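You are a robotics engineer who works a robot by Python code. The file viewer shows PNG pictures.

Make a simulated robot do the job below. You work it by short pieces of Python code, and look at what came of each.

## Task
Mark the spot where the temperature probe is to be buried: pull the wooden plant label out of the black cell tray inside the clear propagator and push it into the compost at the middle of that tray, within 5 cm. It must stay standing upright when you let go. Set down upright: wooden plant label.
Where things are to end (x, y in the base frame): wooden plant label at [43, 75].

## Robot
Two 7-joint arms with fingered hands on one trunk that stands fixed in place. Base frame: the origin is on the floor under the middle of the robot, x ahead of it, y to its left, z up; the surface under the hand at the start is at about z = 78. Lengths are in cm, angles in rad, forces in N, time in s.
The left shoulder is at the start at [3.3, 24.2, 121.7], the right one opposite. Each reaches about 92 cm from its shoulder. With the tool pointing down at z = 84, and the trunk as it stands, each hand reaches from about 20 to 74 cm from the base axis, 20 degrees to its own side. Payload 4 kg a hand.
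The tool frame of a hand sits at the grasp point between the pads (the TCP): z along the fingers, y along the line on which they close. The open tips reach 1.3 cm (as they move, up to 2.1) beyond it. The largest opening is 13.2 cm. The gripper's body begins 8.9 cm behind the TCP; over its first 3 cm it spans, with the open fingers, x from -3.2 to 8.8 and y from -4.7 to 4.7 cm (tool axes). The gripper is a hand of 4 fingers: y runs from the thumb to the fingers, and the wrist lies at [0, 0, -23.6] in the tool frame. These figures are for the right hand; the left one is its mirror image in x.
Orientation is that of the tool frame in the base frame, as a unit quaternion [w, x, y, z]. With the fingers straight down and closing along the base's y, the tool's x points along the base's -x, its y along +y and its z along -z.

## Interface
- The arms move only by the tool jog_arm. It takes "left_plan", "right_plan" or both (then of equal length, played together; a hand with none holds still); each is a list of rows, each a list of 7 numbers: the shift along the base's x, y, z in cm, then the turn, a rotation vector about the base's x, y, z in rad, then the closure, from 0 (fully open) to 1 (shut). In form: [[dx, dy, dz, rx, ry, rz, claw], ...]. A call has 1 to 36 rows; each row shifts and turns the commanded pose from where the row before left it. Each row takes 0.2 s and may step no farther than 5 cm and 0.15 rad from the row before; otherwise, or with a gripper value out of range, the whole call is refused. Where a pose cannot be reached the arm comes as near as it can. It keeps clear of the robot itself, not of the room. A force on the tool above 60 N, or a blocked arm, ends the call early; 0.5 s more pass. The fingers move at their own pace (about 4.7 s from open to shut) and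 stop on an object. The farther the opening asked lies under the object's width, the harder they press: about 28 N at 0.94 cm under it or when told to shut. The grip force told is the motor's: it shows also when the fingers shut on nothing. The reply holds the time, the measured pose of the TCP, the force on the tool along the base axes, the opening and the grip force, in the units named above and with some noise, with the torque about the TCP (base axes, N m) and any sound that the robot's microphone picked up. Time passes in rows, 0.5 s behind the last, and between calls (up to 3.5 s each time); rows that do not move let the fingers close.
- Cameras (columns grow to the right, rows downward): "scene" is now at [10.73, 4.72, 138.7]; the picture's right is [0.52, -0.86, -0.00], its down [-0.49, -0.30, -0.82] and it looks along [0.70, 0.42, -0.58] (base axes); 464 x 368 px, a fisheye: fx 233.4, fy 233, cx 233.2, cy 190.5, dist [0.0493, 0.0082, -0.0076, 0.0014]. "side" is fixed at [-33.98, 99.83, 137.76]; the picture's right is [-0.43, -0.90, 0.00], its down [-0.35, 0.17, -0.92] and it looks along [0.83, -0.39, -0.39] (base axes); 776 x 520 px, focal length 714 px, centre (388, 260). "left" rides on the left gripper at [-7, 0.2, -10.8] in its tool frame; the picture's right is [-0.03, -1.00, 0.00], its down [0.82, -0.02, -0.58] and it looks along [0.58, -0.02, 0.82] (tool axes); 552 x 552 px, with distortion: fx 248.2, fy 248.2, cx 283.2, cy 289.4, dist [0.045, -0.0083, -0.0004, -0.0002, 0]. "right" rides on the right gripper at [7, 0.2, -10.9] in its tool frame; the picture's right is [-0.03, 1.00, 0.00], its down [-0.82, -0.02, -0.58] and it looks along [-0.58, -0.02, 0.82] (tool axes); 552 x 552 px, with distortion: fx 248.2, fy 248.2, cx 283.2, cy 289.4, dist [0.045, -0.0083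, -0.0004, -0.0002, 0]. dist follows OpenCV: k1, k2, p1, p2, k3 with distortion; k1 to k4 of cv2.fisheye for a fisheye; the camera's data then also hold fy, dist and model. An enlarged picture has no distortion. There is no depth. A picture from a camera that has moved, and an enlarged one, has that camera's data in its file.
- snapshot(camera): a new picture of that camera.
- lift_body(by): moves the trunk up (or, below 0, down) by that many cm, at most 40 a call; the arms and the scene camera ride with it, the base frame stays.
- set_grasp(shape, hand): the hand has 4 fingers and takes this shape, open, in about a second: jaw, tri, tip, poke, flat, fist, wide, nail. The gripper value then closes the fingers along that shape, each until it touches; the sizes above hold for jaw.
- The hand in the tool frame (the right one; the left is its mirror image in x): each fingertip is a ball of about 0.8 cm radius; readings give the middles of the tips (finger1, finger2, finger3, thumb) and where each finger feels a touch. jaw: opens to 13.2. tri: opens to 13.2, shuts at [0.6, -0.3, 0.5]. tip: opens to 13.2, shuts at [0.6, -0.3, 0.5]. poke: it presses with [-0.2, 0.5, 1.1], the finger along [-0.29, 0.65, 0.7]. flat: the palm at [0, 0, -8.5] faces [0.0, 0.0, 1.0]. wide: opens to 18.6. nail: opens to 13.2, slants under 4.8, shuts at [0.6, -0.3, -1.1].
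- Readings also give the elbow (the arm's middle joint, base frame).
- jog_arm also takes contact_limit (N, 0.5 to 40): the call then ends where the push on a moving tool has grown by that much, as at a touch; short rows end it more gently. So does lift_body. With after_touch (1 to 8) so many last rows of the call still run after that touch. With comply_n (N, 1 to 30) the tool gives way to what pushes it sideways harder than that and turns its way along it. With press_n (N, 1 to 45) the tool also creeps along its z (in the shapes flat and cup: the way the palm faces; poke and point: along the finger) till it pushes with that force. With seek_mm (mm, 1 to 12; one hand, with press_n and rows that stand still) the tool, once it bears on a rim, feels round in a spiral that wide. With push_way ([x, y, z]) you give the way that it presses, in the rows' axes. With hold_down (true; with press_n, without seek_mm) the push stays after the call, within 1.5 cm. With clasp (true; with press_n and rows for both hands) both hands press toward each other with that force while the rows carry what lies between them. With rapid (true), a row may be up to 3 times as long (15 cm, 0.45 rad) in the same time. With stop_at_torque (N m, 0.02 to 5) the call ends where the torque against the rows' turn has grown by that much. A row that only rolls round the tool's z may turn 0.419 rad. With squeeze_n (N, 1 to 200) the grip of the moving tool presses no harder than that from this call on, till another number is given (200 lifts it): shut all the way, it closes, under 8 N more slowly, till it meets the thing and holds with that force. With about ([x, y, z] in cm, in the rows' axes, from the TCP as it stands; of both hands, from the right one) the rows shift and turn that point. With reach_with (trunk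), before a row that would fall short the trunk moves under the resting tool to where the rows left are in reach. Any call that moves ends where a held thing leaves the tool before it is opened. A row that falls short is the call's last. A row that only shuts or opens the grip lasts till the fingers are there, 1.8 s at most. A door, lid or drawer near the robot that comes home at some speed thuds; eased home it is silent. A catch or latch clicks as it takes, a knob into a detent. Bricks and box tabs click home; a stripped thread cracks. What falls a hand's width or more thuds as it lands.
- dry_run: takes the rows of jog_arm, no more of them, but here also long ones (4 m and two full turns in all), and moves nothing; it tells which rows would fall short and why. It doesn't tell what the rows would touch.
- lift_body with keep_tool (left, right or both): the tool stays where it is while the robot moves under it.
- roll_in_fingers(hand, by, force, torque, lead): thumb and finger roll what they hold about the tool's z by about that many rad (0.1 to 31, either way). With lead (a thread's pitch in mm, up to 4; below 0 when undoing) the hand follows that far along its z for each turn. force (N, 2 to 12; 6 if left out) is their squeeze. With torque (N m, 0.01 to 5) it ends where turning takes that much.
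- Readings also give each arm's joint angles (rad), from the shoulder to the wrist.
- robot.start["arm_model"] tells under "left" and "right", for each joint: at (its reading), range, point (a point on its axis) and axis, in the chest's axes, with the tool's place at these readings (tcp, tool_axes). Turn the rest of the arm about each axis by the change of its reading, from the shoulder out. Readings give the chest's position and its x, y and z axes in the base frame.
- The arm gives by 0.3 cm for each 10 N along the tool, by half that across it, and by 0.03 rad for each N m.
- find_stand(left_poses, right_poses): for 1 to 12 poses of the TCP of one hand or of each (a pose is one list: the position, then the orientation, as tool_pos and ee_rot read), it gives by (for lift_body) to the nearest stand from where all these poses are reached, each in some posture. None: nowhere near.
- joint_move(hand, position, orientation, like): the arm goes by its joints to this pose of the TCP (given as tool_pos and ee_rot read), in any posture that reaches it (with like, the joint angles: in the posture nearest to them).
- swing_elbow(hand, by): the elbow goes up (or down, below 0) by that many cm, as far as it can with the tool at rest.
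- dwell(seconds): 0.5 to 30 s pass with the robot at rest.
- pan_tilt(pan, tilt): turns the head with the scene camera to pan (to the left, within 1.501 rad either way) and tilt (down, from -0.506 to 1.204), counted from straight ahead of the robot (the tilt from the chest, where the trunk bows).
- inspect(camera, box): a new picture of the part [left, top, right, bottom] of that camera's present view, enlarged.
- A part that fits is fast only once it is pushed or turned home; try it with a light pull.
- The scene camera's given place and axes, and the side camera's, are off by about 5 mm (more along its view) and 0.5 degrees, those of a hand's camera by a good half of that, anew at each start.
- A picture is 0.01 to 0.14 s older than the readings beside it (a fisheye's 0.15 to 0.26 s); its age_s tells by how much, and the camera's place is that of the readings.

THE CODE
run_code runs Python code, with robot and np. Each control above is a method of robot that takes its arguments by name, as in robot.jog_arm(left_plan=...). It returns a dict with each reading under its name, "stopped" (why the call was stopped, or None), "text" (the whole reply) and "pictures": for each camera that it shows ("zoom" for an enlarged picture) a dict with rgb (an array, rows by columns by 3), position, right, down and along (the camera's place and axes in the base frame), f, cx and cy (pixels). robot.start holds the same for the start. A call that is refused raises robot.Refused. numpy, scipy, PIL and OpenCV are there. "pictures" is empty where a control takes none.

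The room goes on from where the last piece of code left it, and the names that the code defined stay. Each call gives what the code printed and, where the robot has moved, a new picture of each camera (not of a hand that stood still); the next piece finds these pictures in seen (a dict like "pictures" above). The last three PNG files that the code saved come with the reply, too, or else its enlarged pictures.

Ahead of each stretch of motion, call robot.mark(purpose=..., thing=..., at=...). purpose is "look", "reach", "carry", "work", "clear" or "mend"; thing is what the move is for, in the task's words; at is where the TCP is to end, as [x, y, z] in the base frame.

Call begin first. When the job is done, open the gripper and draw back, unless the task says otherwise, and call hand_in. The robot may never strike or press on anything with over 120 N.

Request:
begin()

```text
The code runs in /workdir/runs/start0.
time: 0.0
left_tool_pos: [35.04, 51.52, 113.08]
left_ee_rot: [0.0, 0.0, 1.0, 0.0]
left_contact_force: [0.4, -0.1, -0.7]
left_torque: [-0.02, -0.02, 0.0]
left_gripper_width: 13.18
left_gripper_force: 0.0
left_shape: jaw
left_fingertips: [[-1.81, 7.38, 0.48], [1.8, 7.38, 0.47], [1.84, -7.35, 0.5], [-1.8, -7.46, 0.47]]
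left_joint angles: [0.375, 1.803, -0.059, 1.909, -1.269, 1.747, -1.251]
left_elbow: [3.45, 58.59, 130.08]
right_tool_pos: [54.2, 3.52, 110.94]
right_ee_rot: [-0.001, -0.001, 1.0, -0.001]
right_contact_force: [0.4, -0.3, 0.3]
right_torque: [0.01, -0.01, 0.03]
right_gripper_width: 13.2
right_gripper_force: 0.0
right_shape: jaw
right_fingertips: [[1.86, 7.48, 0.52], [-1.8, 7.38, 0.54], [-1.81, -7.49, 0.5], [1.77, -7.42, 0.62]]
right_joint angles: [1.592, 0.028, -1.108, 1.213, 1.37, -1.991, -0.435]
right_elbow: [38.67, -22.64, 121.91]
trunk travel left (down, up): [-44.3, 31.2]
chest position: [1.37, -0.03, 121.63]
chest axes: [[0.9987, 0.0004, -0.0514], [-0.0004, 1.0, -0.0001], [0.0514, 0.0001, 0.9987]]
head pan, tilt: [0.545, 0.614]
at 0 s; pictures: scene, right, left, side
```

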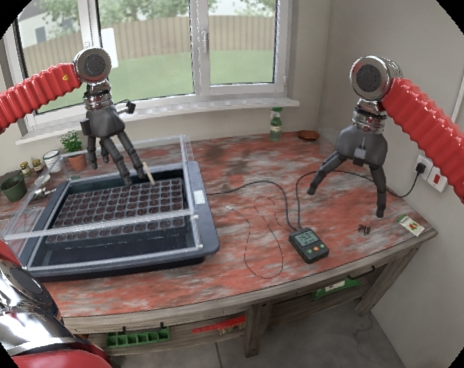

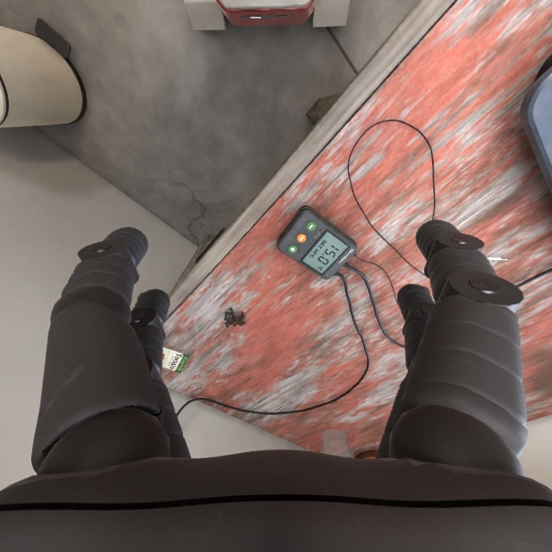

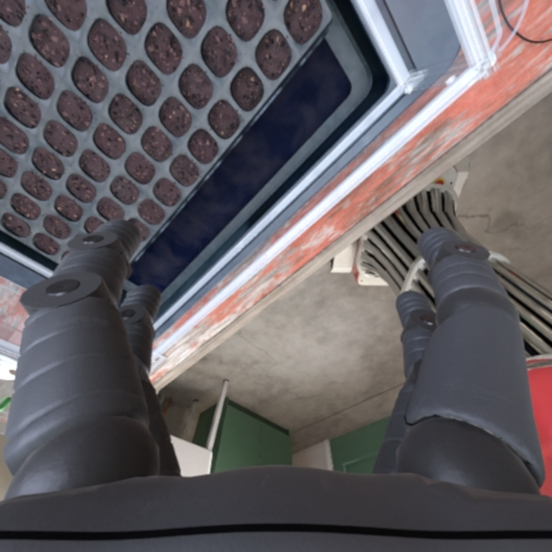

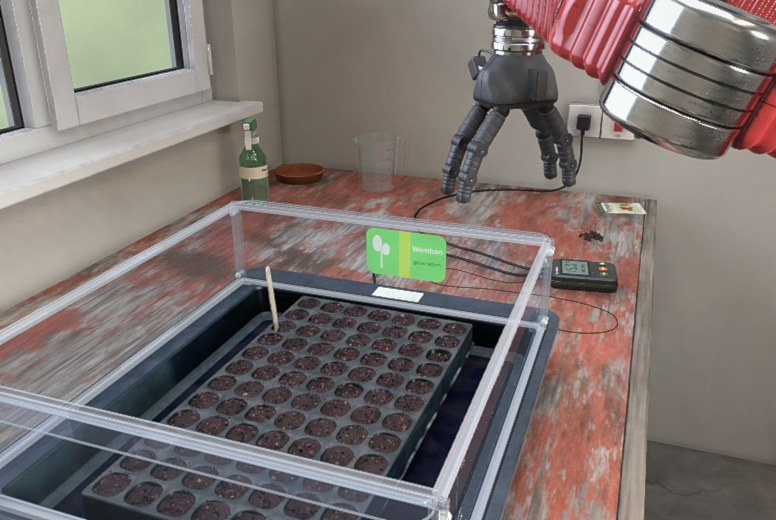

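```python
from PIL import Image
S=robot.start
for k,p in S['pictures'].items():
    print(k,{a:(b if a!='rgb' else b.shape) for a,b in p.items()})
print(S['arm_model'])
z1=robot.inspect(camera='side',box=[220,240,340,360])['pictures']['zoom']
z2=robot.inspect(camera='scene',box=[110,140,190,210])['pictures']['zoom']
z3=robot.inspect(camera='scene',box=[0,110,240,300])['pictures']['zoom']
for i,z in enumerate([z1,z2,z3]):
    print({a:(b if a!='rgb' else b.shape) for a,b in z.items()})
    Image.fromarray(z['rgb']).save(f'z{i+1}.png')
```

```text
scene {'position': array([ 10.73,   4.72, 138.7 ]), 'right': array([ 5.177e-01, -8.556e-01, -3.000e-04]), 'down': array([-0.4939, -0.2986, -0.8167]), 'along': array([ 0.6986,  0.423 , -0.5771]), 'f': 233.4, 'cx': 233.2, 'cy': 190.5, 'fy': 233.0, 'dist': array([ 0.0493,  0.0082, -0.0076,  0.0014]), 'model': 'fisheye', 'age_s': 0.2, 'rgb': (368, 464, 3)}
right {'position': array([ 47.17,   3.66, 121.77]), 'right': array([ 0.0241,  0.9997, -0.0015]), 'down': array([ 0.8172, -0.0188,  0.576 ]), 'along': array([ 0.5758, -0.0152, -0.8175]), 'f': 248.2, 'cx': 283.2, 'cy': 289.4, 'fy': 248.2, 'dist': array([ 0.045 , -0.0083, -0.0004, -0.0002,  0.    ]), 'model': 'radial', 'age_s': 0.047, 'rgb': (552, 552, 3)}
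left {'position': array([ 42.08,  51.59, 123.96]), 'right': array([ 0.0272, -0.9997, -0.0016]), 'down': array([-0.8153, -0.0231,  0.5787]), 'along': array([-0.5785, -0.0144, -0.8156]), 'f': 248.2, 'cx': 283.2, 'cy': 289.4, 'fy': 248.2, 'dist': array([ 0.045 , -0.0083, -0.0004, -0.0002,  0.    ]), 'model': 'radial', 'age_s': 0.025, 'rgb': (552, 552, 3)}
side {'position': array([-33.98,  99.83, 137.76]), 'right': array([-0.4271, -0.9042,  0.    ]), 'down': array([-0.3497,  0.1652, -0.9222]), 'along': array([ 0.8339, -0.3938, -0.3867]), 'f': 714.3, 'cx': 388.0, 'cy': 260.0, 'age_s': 0.081, 'rgb': (520, 776, 3)}
{'left': {'at': [0.37455, 1.80362, -0.05969, 1.90852, -1.26816, 1.74707, -1.25053], 'range': [[-1.15192, 2.96706], [-0.40143, 2.56563], [-2.56563, 2.56563], [0.03491, 2.51327], [-2.86234, 2.86234], [-2.00713, 2.00713], [-3.00197, 3.00197]], 'point': [[1.9, 17.03, 0.15], [1.9, 24.23, 0.15], [1.0, 34.55, 2.43], [1.84, 58.68, 8.7], [12.22, 58.29, 11.98], [32.74, 51.42, 16.93], [33.02, 51.42, 11.43]], 'axis': [[0.0, -1.0, -0.0001], [0.9304, 0.0, 0.3665], [0.0845, -0.973, -0.2147], [0.3005, 0.2303, -0.9256], [-0.9244, 0.3095, -0.2231], [0.314, 0.9493, 0.0162], [-0.0513, 0.0, 0.9987]], 'slides': [False, False, False, False, False, False, False], 'tcp': [33.95, 51.42, -6.68], 'tool_axes': [[-0.9987, -0.0004, -0.0513], [-0.0004, 1.0, 0.0], [0.0513, 0.0, -0.9987]]}, 'right': {'at': [1.59261, 0.02775, -1.10776, 1.21353, 1.36956, -1.99072, -0.43546], 'range': [[-1.15192, 2.96706], [-0.40143, 2.56563], [-2.56563, 2.56563], [0.03491, 2.51327], [-2.86234, 2.86234], [-2.00713, 2.00713], [-3.00197, 3.00197]], 'point': [[1.9, -17.05, 0.15], [1.9, -24.25, 0.15], [12.5, -24.54, 0.38], [37.28, -22.47, 2.32], [43.95, -14.86, 6.36], [52.01, 3.52, 15.83], [52.29, 3.52, 10.34]], 'axis': [[0.0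, -1.0, -0.0001], [0.0226, 0.0001, -0.9997], [0.9994, -0.0277, 0.0226], [-0.0326, -0.4465, 0.8942], [0.3632, 0.8282, 0.4268], [0.9058, -0.4211, 0.0463], [0.051, 0.0, -0.9987]], 'slides': [False, False, False, False, False, False, False], 'tcp': [53.22, 3.52, -7.77], 'tool_axes': [[-0.9987, -0.0007, -0.051], [-0.0007, 1.0, 0.0], [0.051, 0.0, -0.9987]]}}
{'position': array([-33.98,  99.83, 137.76]), 'right': array([-0.4271, -0.9042,  0.    ]), 'down': array([-0.3497,  0.1652, -0.9222]), 'along': array([ 0.8339, -0.3938, -0.3867]), 'f': 3095.5, 'cx': 856.0, 'cy': 86.7, 'age_s': 0.081, 'rgb': (520, 776, 3)}
{'position': array([ 10.73,   4.72, 138.7 ]), 'right': array([ 5.177e-01, -8.556e-01, -3.000e-04]), 'down': array([-0.4939, -0.2986, -0.8167]), 'along': array([ 0.6986,  0.423 , -0.5771]), 'f': 1176.5, 'cx': 684.2, 'cy': 318.6, 'age_s': 0.2, 'rgb': (464, 464, 3)}
{'position': array([ 10.73,   4.72, 138.7 ]), 'right': array([ 5.177e-01, -8.556e-01, -3.000e-04]), 'down': array([-0.4939, -0.2986, -0.8167]), 'along': array([ 0.6986,  0.423 , -0.5771]), 'f': 291.2, 'cx': 454.7, 'cy': 199.8, 'age_s': 0.2, 'rgb': (464, 464, 3)}
at 0 s; pictures: z1.png, z2.png, z3.png
```

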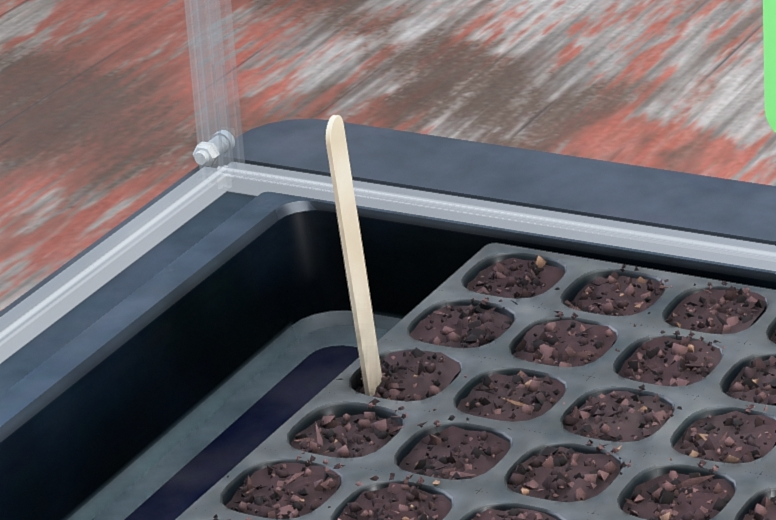

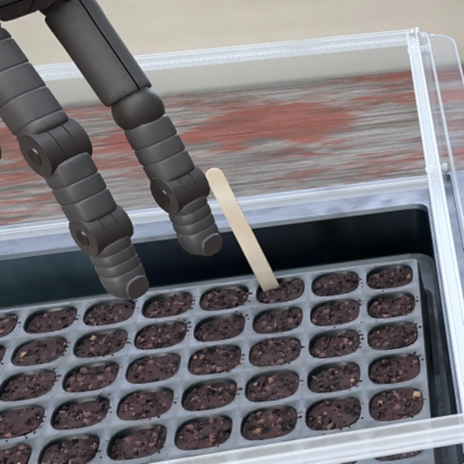

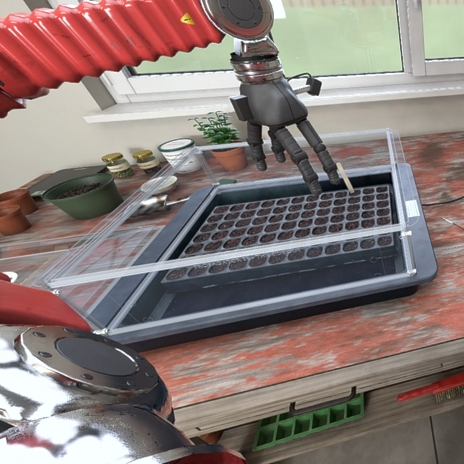

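```python
import cv2
def ray(p,uv):
    u,v=uv
    f=p['f'];fy=p.get('fy',f)
    if 'dist' in p and p['dist'] is not None:
        K=np.array([[f,0,p['cx']],[0,fy,p['cy']],[0,0,1.]])
        pt=np.array([[[u,v]]],float)
        if p.get('model')=='fisheye':
            x,y=cv2.fisheye.undistortPoints(pt,K,np.array(p['dist'],float))[0,0]
        else:
            x,y=cv2.undistortPoints(pt,K,np.array(p['dist'],float))[0,0]
    else:
        x=(u-p['cx'])/f;y=(v-p['cy'])/fy
    d=x*np.array(p['right'])+y*np.array(p['down'])+np.array(p['along'])
    return np.array(p['position'],float),d/np.linalg.norm(d)
def tri(*obs):
    A=np.zeros((3,3));b=np.zeros(3);rs=[]
    for p,uv in obs:
        o,d=ray(p,uv);M=np.eye(3)-np.outer(d,d);A+=M;b+=M@o;rs.append((o,M))
    X=np.linalg.solve(A,b)
    return X,[round(float(np.linalg.norm(M@(X-o))),2) for o,M in rs]
def onz(p,uv,z):
    o,d=ray(p,uv);return o+d*(z-o[2])/d[2]
def proj(p,X):
    X=np.atleast_2d(np.array(X,float))-np.array(p['position'])
    c=np.stack([X@p['right'],X@p['down'],X@p['along']],1)
    f=p['f'];fy=p.get('fy',f)
    K=np.array([[f,0,p['cx']],[0,fy,p['cy']],[0,0,1.]])
    if p.get('model')=='fisheye':
        return cv2.fisheye.projectPoints(c[None],np.zeros(3),np.zeros(3),K,np.array(p['dist'],float))[0][0]
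    D=np.array(p['dist'],float) if p.get('dist') is not None else np.zeros(5)
    return cv2.projectPoints(c,np.zeros(3),np.zeros(3),K,D)[0][:,0]
np.set_printoptions(precision=2,suppress=True)
P0=S['pictures']
print('top',tri((z1,(335,115)),(z2,(212,168))))
print('base',tri((z1,(373,393)),(z2,(270,289))))
sd=P0['side'];sc=P0['scene']
print('far right top',tri((sd,(235,204)),(z2,(414,31))))
print('near right top',tri((sd,(548,241)),(z3,(405,233))))
print('near right bottom',tri((sd,(542,323)),(z3,(411,272))))
print('near left top',tri((sd,(443,500)),(z3,(50,286))))
z4=robot.inspect(camera='side',box=[0,180,400,520])['pictures']['zoom']
z5=robot.inspect(camera='side',box=[200,180,600,520])['pictures']['zoom']
z6=robot.inspect(camera='scene',box=[0,140,130,280])['pictures']['zoom']
for i,z in enumerate([z4,z5,z6]):
    Image.fromarray(z['rgb']).resize((z['rgb'].shape[1]*2,z['rgb'].shape[0]*2),Image.LANCZOS).save(f'z{i+4}.png')
```

```text
top (array([59.15, 75.12, 97.19]), [0.18, 0.18])
base (array([60.76, 74.06, 85.73]), [0.24, 0.24])
far right top (array([ 80.96,  74.24, 100.33]), [0.48, 0.48])
near right top (array([44.  , 36.68, 99.35]), [0.61, 0.61])
near right bottom (array([44.16, 36.75, 86.35]), [0.03, 0.03])
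near left top (array([ 2.96, 77.57, 99.77]), [0.27, 0.27])
at 0 s; pictures: z4.png, z5.png, z6.png
```

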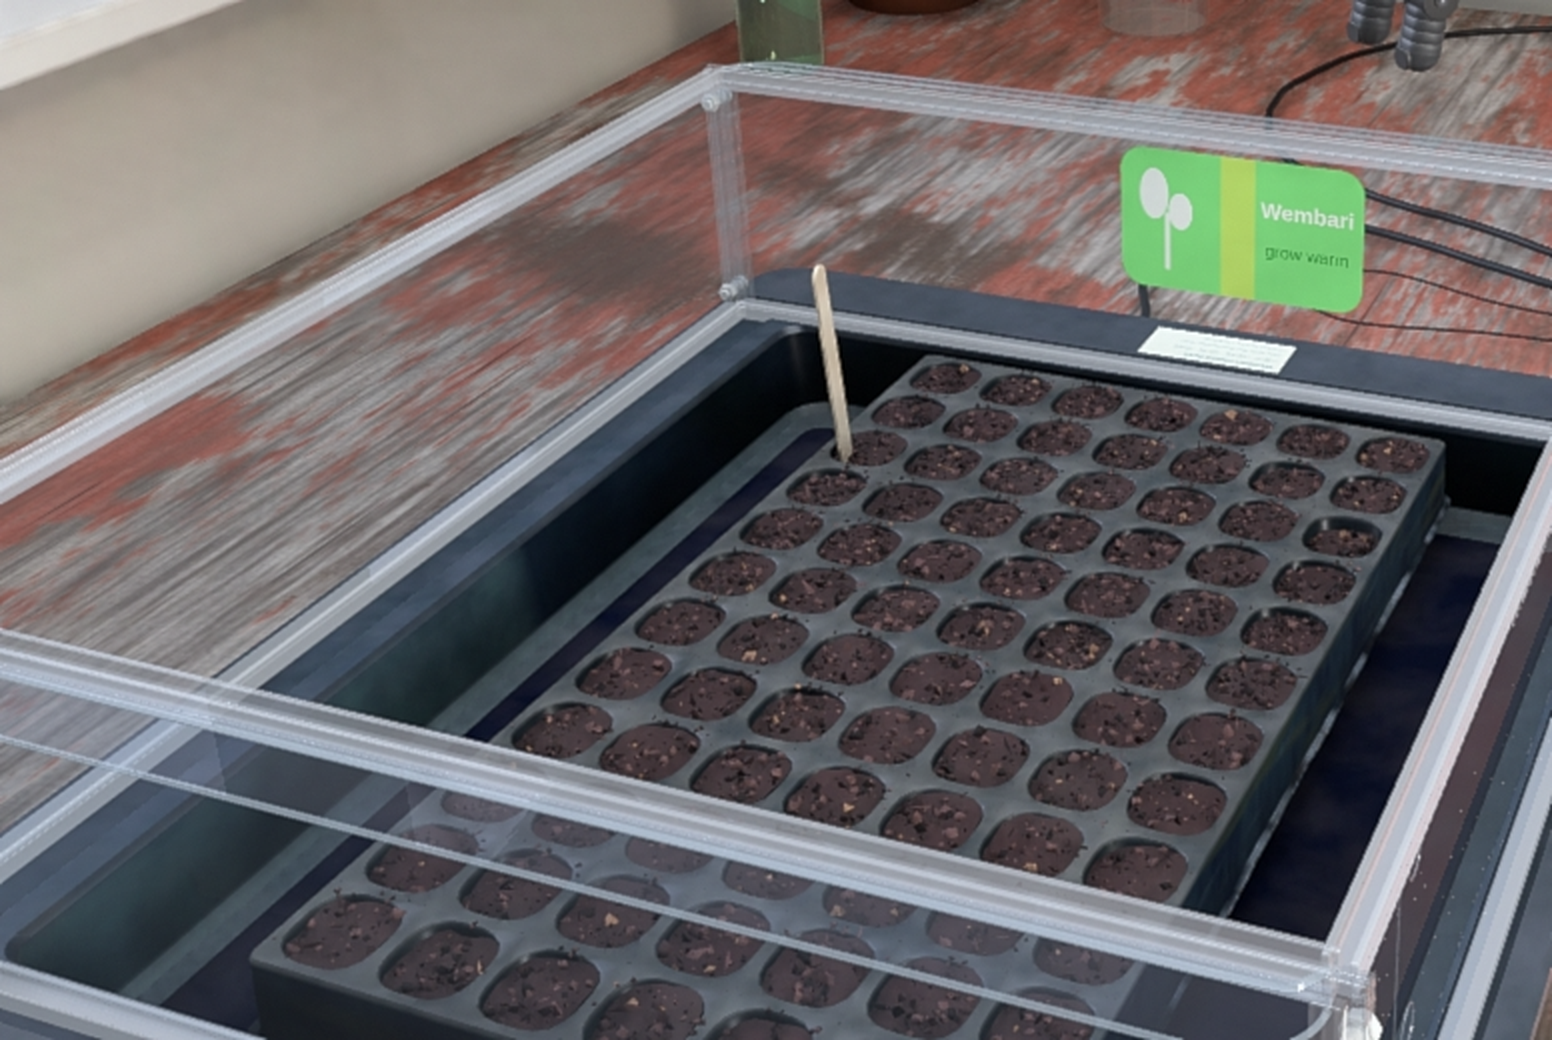

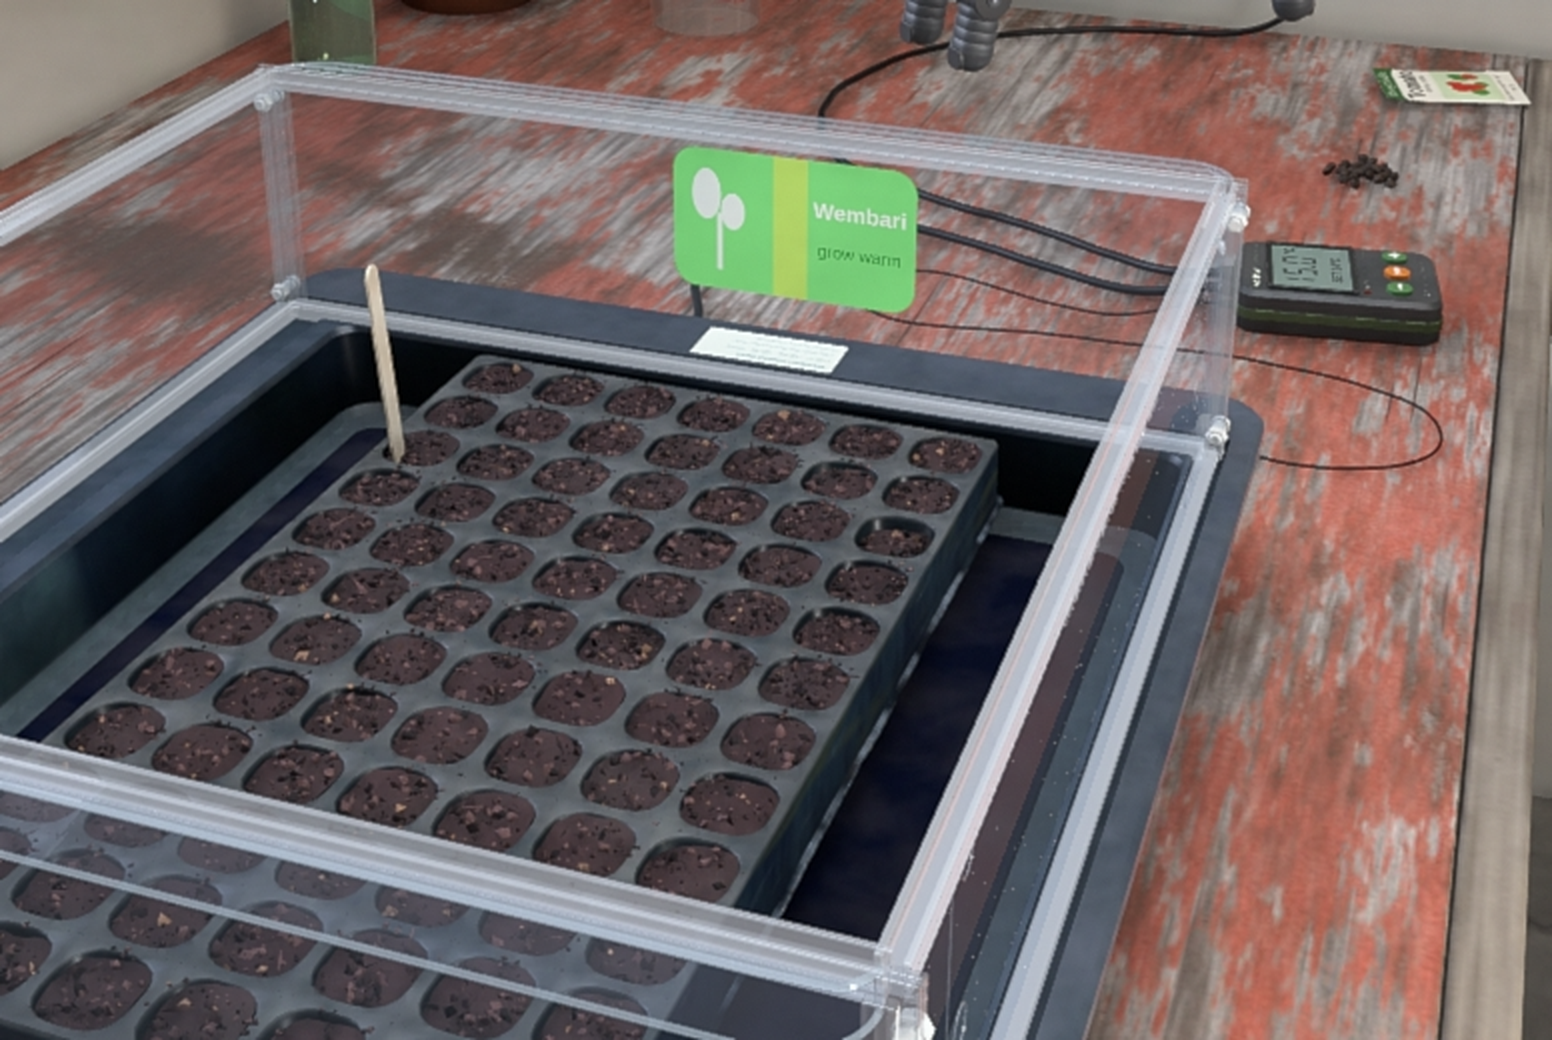

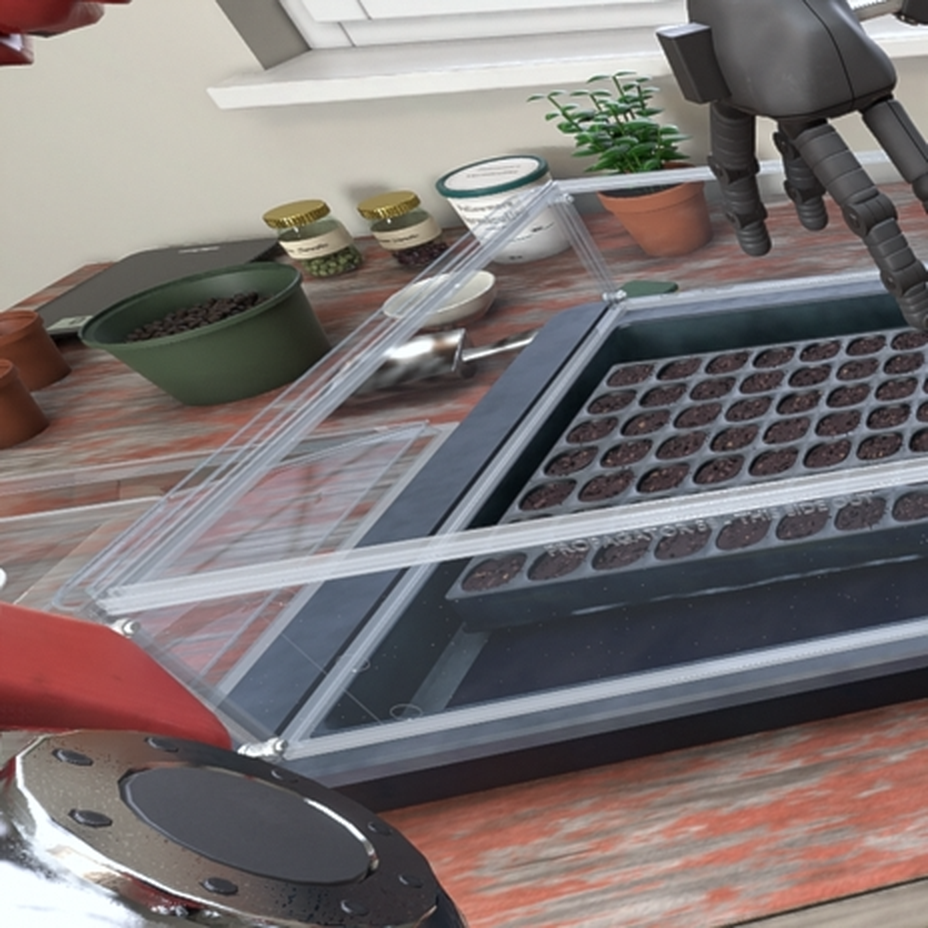

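```python
def rect(p,z,x0=10,x1=80,y0=40,y1=110,s=14):
    xs=np.arange(x1,x0,-1/s);ys=np.arange(y1,y0,-1/s)
    XX,YY=np.meshgrid(xs,ys,indexing='ij')
    uv=proj(p,np.stack([XX.ravel(),YY.ravel(),np.full(XX.size,z)],1)).reshape(*XX.shape,2).astype(np.float32)
    im=cv2.remap(np.ascontiguousarray(p['rgb']),uv[...,0],uv[...,1],cv2.INTER_CUBIC)
    im=np.clip((im/255.)**0.7*255,0,255).astype(np.uint8)
    for x in range(int(x0),int(x1)+1):
        if x%5==0:
            r=int((x1-x)*s);cv2.line(im,(0,r),(im.shape[1],r),(255,255,0),1);cv2.putText(im,f'x{x}',(2,r-2),0,0.45,(255,255,255),1)
    for y in range(int(y0),int(y1)+1):
        if y%5==0:
            c=int((y1-y)*s);cv2.line(im,(c,0),(c,im.shape[0]),(255,255,0),1);cv2.putText(im,f'y{y}',(c+2,12),0,0.45,(255,255,255),1)
    cv2.circle(im,(int((y1-75)*s),int((x1-43)*s)),4,(255,0,0),-1)
    return im
z7=robot.inspect(camera='scene',box=[40,160,200,250])['pictures']['zoom']
Image.fromarray(rect(z4,86)).save('r1.png')
Image.fromarray(rect(z7,86)).save('r2.png')
Image.fromarray(rect(P0['left'],86)).save('r3.png')
```

```text
at 0 s; pictures: r1.png, r2.png, r3.png
```

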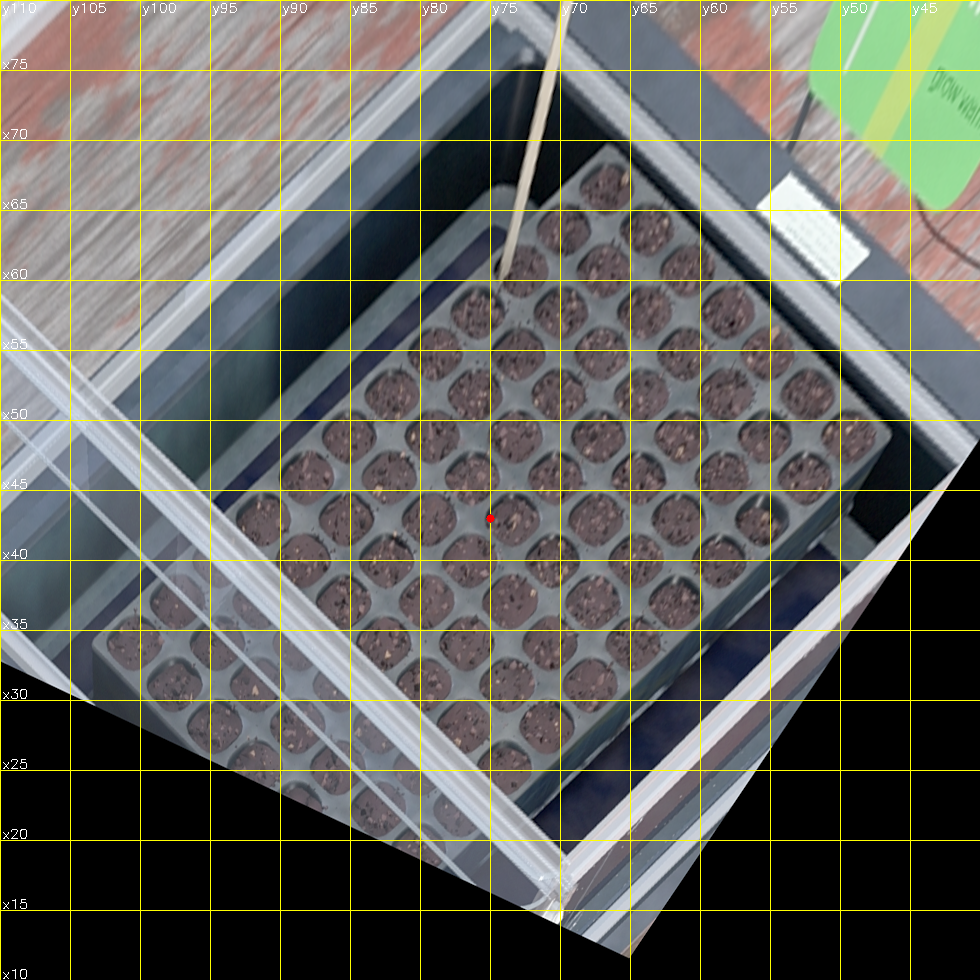

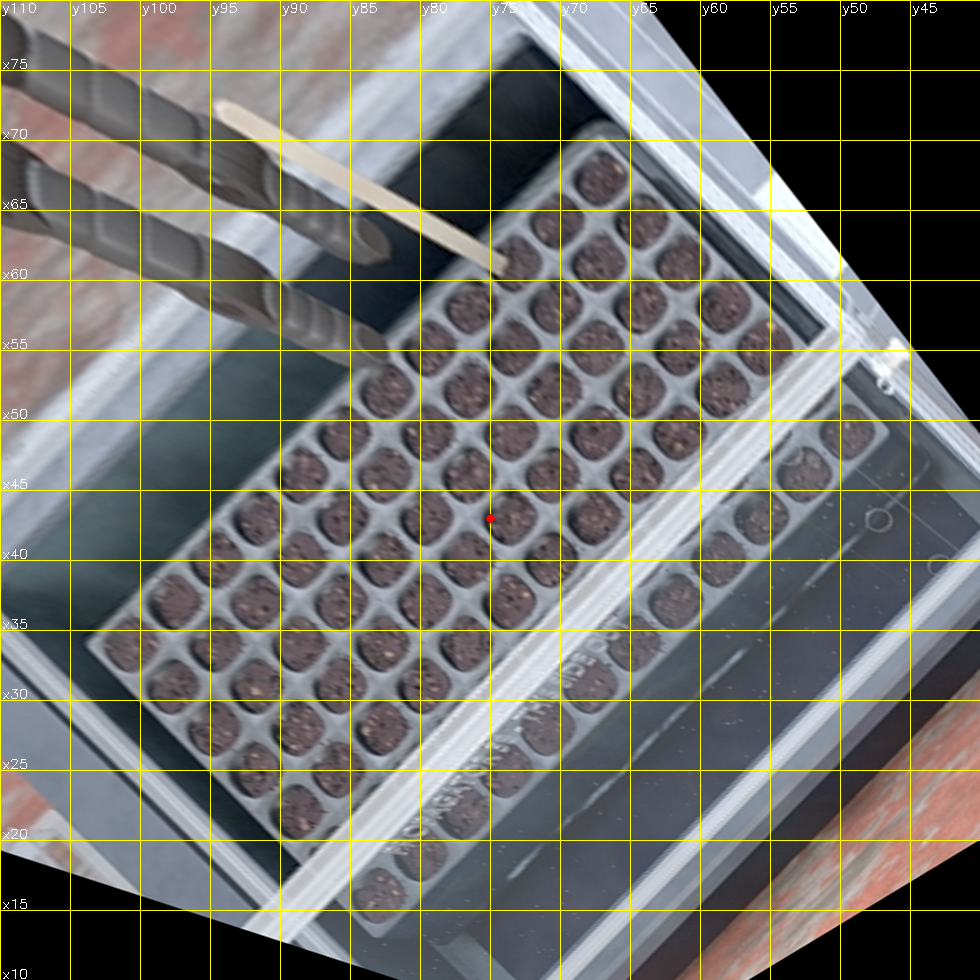

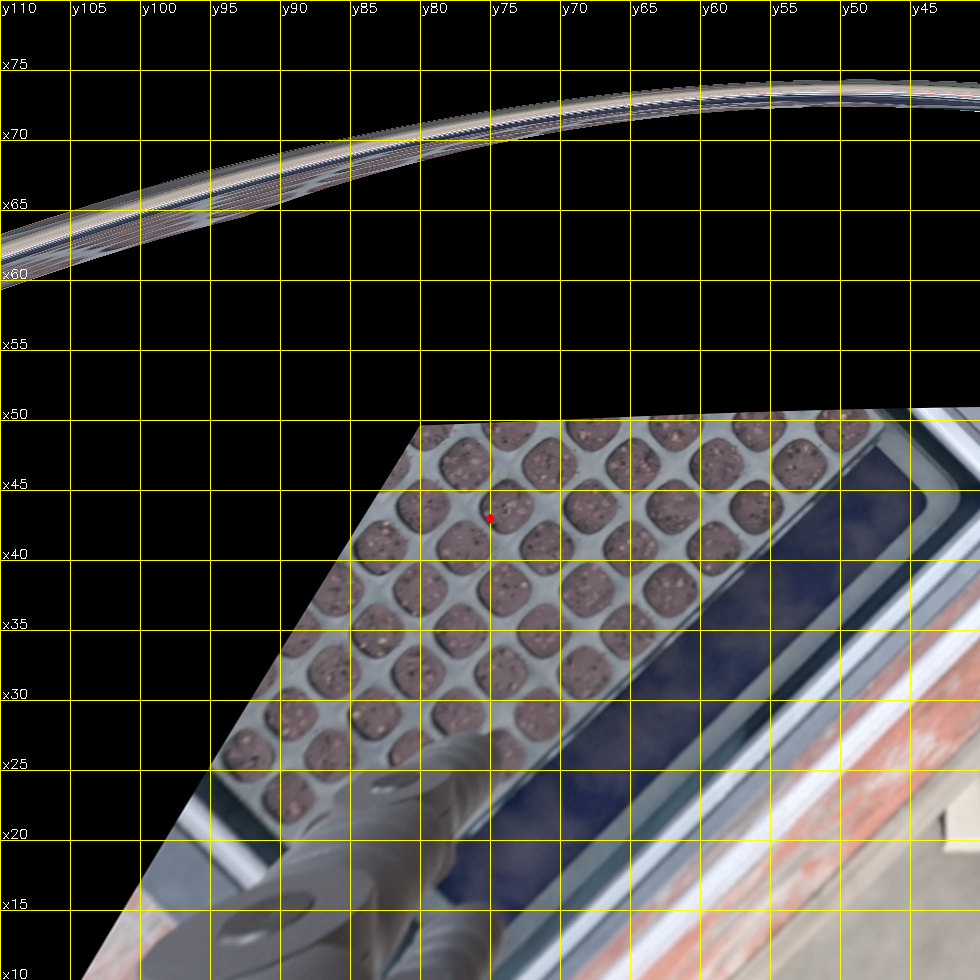

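```python
a=robot.inspect(camera='side',box=[232,258,312,338])['pictures']['zoom']
b=robot.inspect(camera='scene',box=[130,154,170,194])['pictures']['zoom']
for z in (a,b): print({k:(v if k!='rgb' else v.shape) for k,v in z.items()})
def crop(p,box,s,name):
    im=Image.fromarray(p['rgb']).crop(box);im=im.resize((im.width*s,im.height*s),Image.BICUBIC);im.save(name)
print(proj(a,[[59.15,75.12,97.19],[60.76,74.06,85.73]]),proj(b,[[59.15,75.12,97.19],[60.76,74.06,85.73]]))
crop(a,(250,0,550,520),3,'a.png')
crop(b,(80,60,400,420),4,'b.png')
```

```text
{'position': array([-33.98,  99.83, 137.76]), 'right': array([-0.43, -0.9 ,  0.  ]), 'down': array([-0.35,  0.17, -0.92]), 'along': array([ 0.83, -0.39, -0.39]), 'f': 4643.2, 'cx': 1142.0, 'cy': 13.0, 'age_s': 0.081, 'rgb': (520, 776, 3)}
{'position': array([ 10.73,   4.72, 138.7 ]), 'right': array([ 0.52, -0.86, -0.  ]), 'down': array([-0.49, -0.3 , -0.82]), 'along': array([ 0.7 ,  0.42, -0.58]), 'f': 1730.9, 'cx': 879.5, 'cy': 362.7, 'age_s': 0.2, 'rgb': (464, 464, 3)}
[[356.74  47.41]
 [412.74 463.17]] [[184.56 144.56]
 [269.8  323.39]]
at 0 s; pictures: a.png, b.png
```

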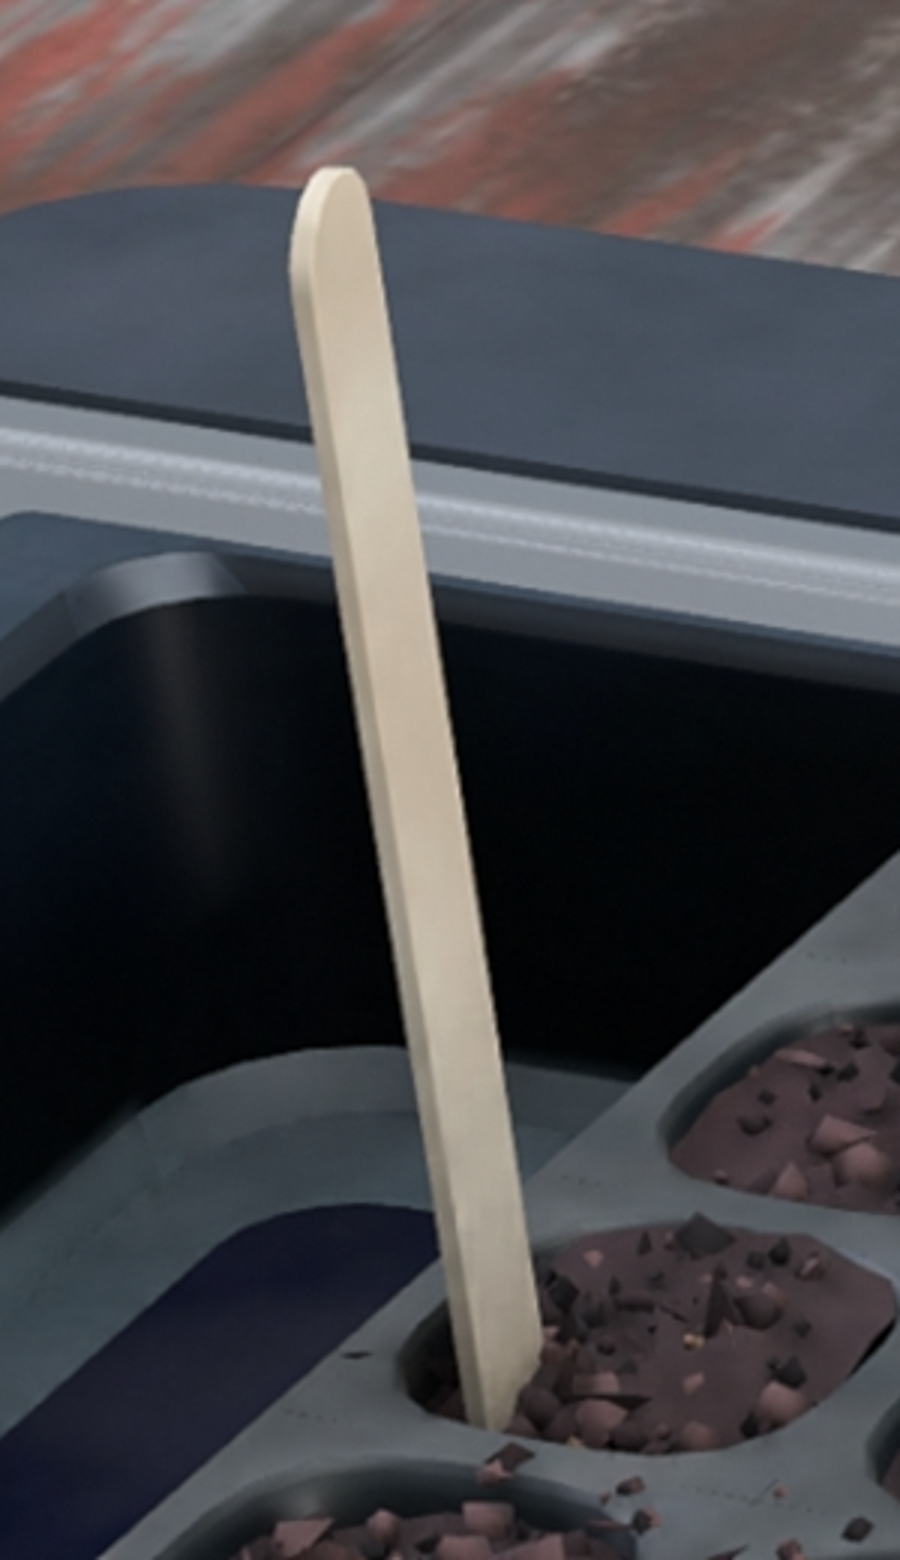

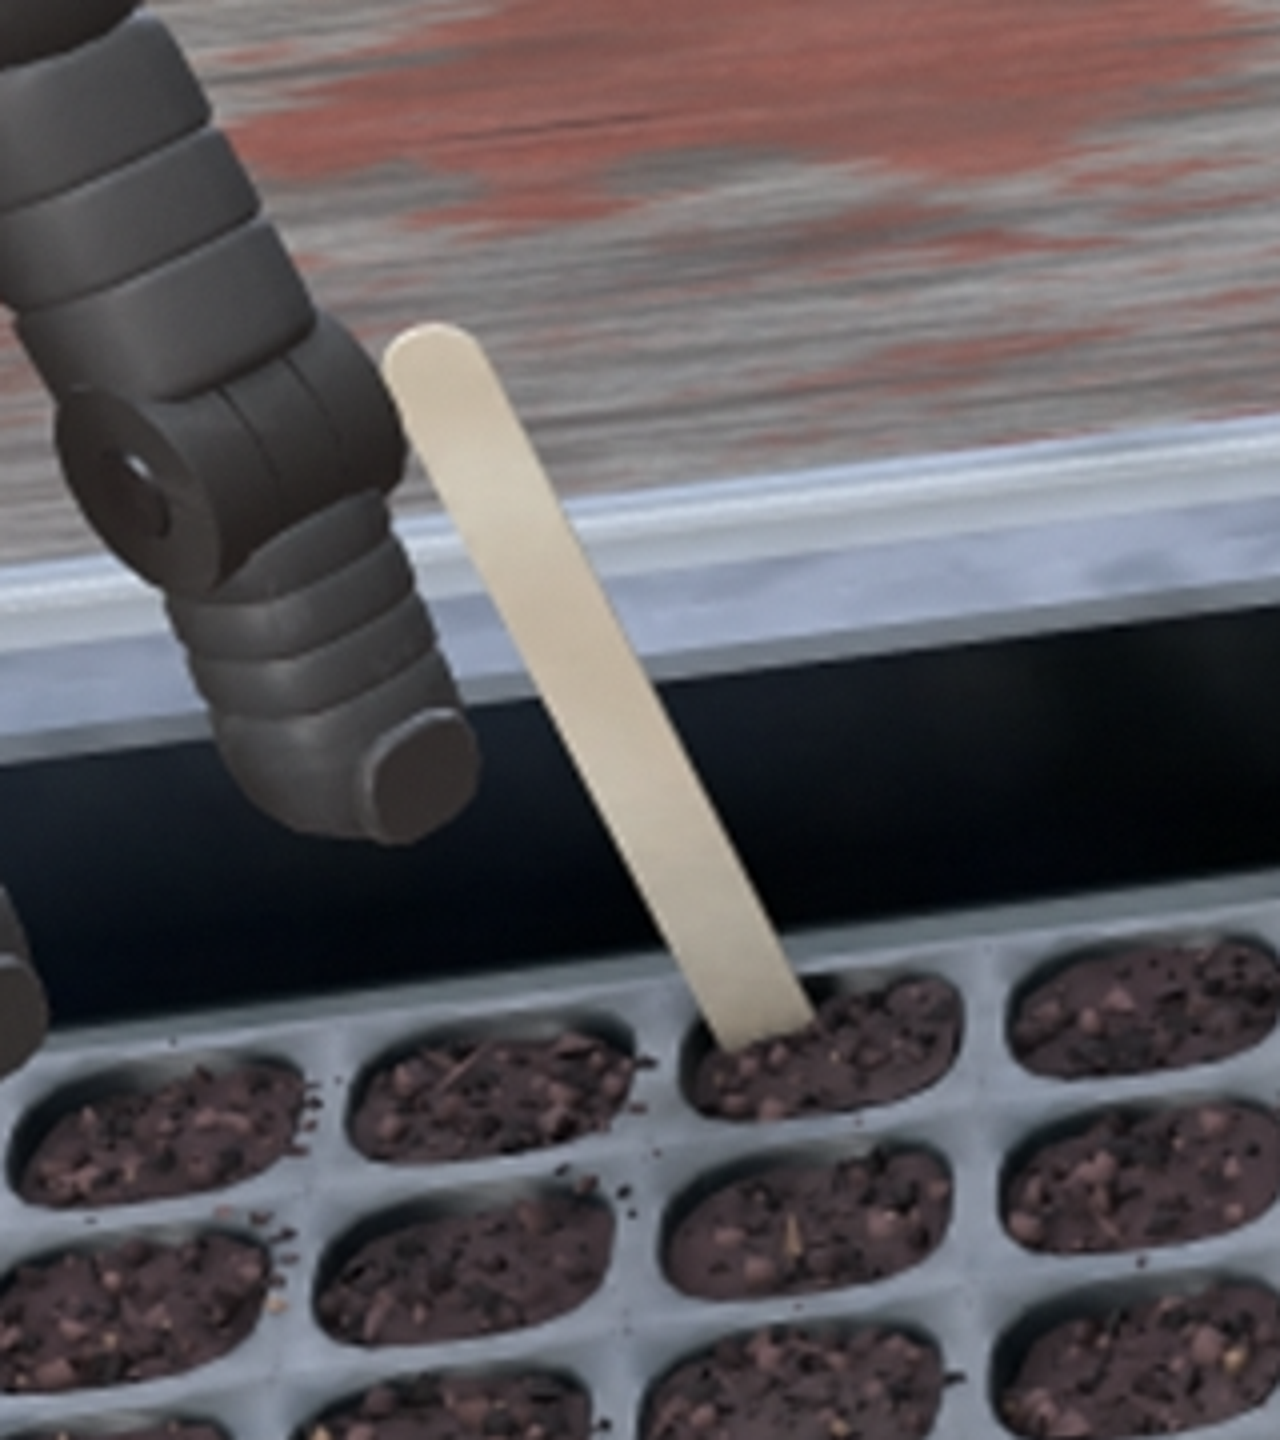

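```python
from scipy.spatial.transform import Rotation as R
from scipy.optimize import least_squares
A=lambda u,v:(250+u/3,v/3)
B=lambda u,v:(80+u/4,60+v/4)
top=tri((a,A(337,170)),(b,B(428,325)));bot=tri((a,A(503,1390)),(b,B(770,1037)))
print(top,bot)
ax=top[0]-bot[0];L=np.linalg.norm(ax);ax/=L;print(ax,L,np.degrees(np.arccos(ax[2])))
mid=(top[0]+bot[0])/2
def off(p,uv):
    o,d=ray(p,uv);n=np.cross(d,ax);n/=np.linalg.norm(n);return (o-mid)@n,n
s0,n1=off(a,A(357,700));s1,_=off(a,A(377,700));s2,_=off(a,A(449,700))
t0,n2=off(b,B(541,700));t1,_=off(b,B(660,700))
print(s1-s0,s2-s1,t1-t0,n1,n2)
w=np.linalg.solve(np.array([n1,n2,ax]),[s2-s1,t1-t0,0]);print(w,np.linalg.norm(w),np.degrees(np.arctan2(w[1],w[0])))
wd=w/np.linalg.norm(w);nrm=np.cross(ax,wd);print('normal',nrm)
def quat(Rm):
    q=R.from_matrix(Rm).as_quat();return [float(q[3]),float(q[0]),float(q[1]),float(q[2])]
def rot(q): return R.from_quat([q[1],q[2],q[3],q[0]]).as_matrix()
def frame(z,y):
    z=np.array(z,float);z/=np.linalg.norm(z);y=np.array(y,float);y=y-z*(y@z);y/=np.linalg.norm(y);return np.stack([np.cross(y,z),y,z],1)
Rg=frame(-ax,nrm);print(Rg)
g=top[0]-2.5*ax
R0=rot(S['left_ee_rot']);p0=np.array(S['left_tool_pos'])
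print(robot.find_stand(left_poses=[list(g)+quat(Rg),list(g+8*ax)+quat(Rg)])['text'])
rv=R.from_matrix(Rg@R0.T).as_rotvec()
print(robot.dry_run(left_plan=[list(g+8*ax-p0)+list(rv)+[0.6],list(-8*ax)+[0,0,0,0.6]])['text'])
```

```text
(array([59.23, 75.06, 97.13]), [0.2, 0.2]) (array([60.87, 73.98, 85.8 ]), [0.14, 0.14])
[-0.14  0.09  0.99] 11.503789551324802 9.871337952323199
0.14834809290166934 0.5349512276388648 1.3486544037163009 [-0.23 -0.97  0.06] [ 0.86 -0.48  0.17]
[ 1.08 -0.79  0.23] 1.3582329908638053 -36.18565324033045
normal [0.59 0.81 0.01]
[[-0.8   0.59  0.14]
 [ 0.58  0.81 -0.09]
 [-0.17  0.01 -0.99]]
by: None
left hand would fall short: row 1, 2 (row 1: joint 1 at its end (1 is at the shoulder); short by 6.8 cm and 0.122 rad; no clear posture reaches the last pose from here; it does with the tool turned by [0.419, -0.297, 0.087] rad about the base axes; with reach_with the robot looks for a place from which the rows are in reach)
left fingertips at the last pose, as now bent (base frame): [[65.4, 79.6, 94.6], [62.5, 81.7, 94.0], [53.8, 69.7, 93.9], [56.7, 67.7, 94.5]]
at 0 s; pictures: scene, side
```

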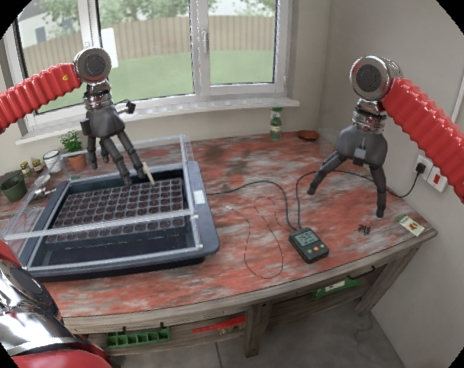

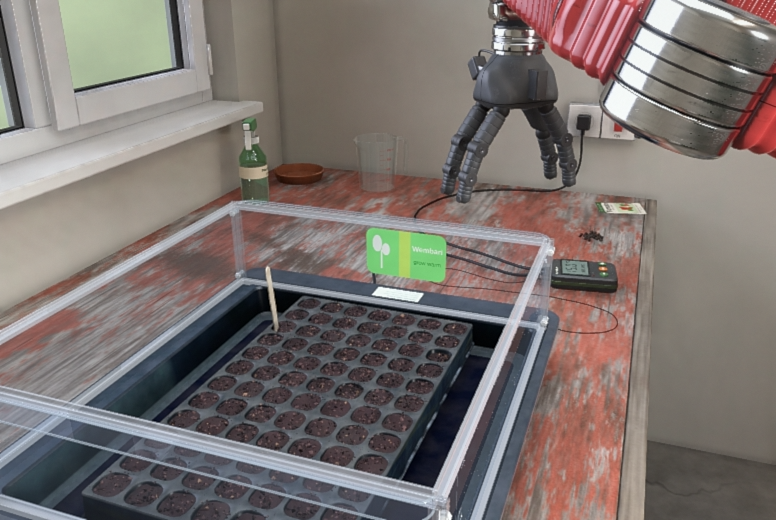

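```python
sh=np.array([3.3,24.2,121.7])
def Rtool(pitch,side,yaw=0):
    # pitch about the label's width (fingers point outward), side about its normal
    Rm=R.from_rotvec(ax*np.radians(yaw)).as_matrix()@R.from_rotvec(wd*np.radians(pitch)).as_matrix()@R.from_rotvec(nrm*np.radians(side)).as_matrix()@Rg
    return Rm
pin=np.array([-0.6,-0.3,0.5])
g=top[0]-1.6*ax
for pitch in (0,5,10,14,18,22):
  for side in (0,15,30):
    Rm=Rtool(pitch,side);t=g-Rm@pin;wr=t-23.6*Rm[:,2]
    r=robot.find_stand(left_poses=[list(t)+quat(Rm),list(t+6*ax)+quat(Rm)])
    print(pitch,side,Rm[:,2],wr,round(np.linalg.norm(wr-sh),1),r['text'])
```

```text
0 0 [ 0.14 -0.09 -0.99] [ 55.71  77.78 119.2 ] 75.0 by: None
0 15 [-0.07  0.06 -1.  ] [ 60.78  74.08 119.62] 76.1 by: None
0 30 [-0.27  0.21 -0.94] [ 65.77  70.45 118.39] 77.8 by: None
5 0 [ 0.19 -0.02 -0.98] [ 54.48  76.07 119.12] 72.9 by: None
5 15 [-0.02  0.13 -0.99] [ 59.59  72.42 119.54] 74.1 by: None
5 30 [-0.23  0.27 -0.93] [ 64.69  68.95 118.32] 76.0 by: None
10 0 [ 0.24  0.05 -0.97] [ 53.29  74.36 118.86] 70.9 by: None
10 15 [ 0.03  0.2  -0.98] [ 58.42  70.76 119.28] 72.2 by: None
10 30 [-0.19  0.33 -0.92] [ 63.64  67.45 118.1 ] 74.3 by: None
14 0 [ 0.28  0.1  -0.95] [ 52.36  73.   118.52] 69.3 by: None
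14 15 [ 0.07  0.25 -0.97] [ 57.52  69.43 118.96] 70.7 by: None
14 30 [-0.15  0.38 -0.91] [ 62.83  66.25 117.8 ] 73.0 by: None
18 0 [ 0.32  0.16 -0.93] [ 51.47  71.65 118.07] 67.7 by: None
18 15 [ 0.1   0.3  -0.95] [ 56.66  68.11 118.52] 69.2 by: None
18 30 [-0.12  0.43 -0.89] [ 62.04  65.06 117.41] 71.7 by: None
22 0 [ 0.35  0.22 -0.91] [ 50.61  70.31 117.51] 66.2 by: None
22 15 [ 0.14  0.36 -0.92] [ 55.82  66.82 117.98] 67.7 by: None
22 30 [-0.09  0.48 -0.87] [ 61.29  63.89 116.92] 70.4 by: None
at 0 s; pictures: scene, side
```

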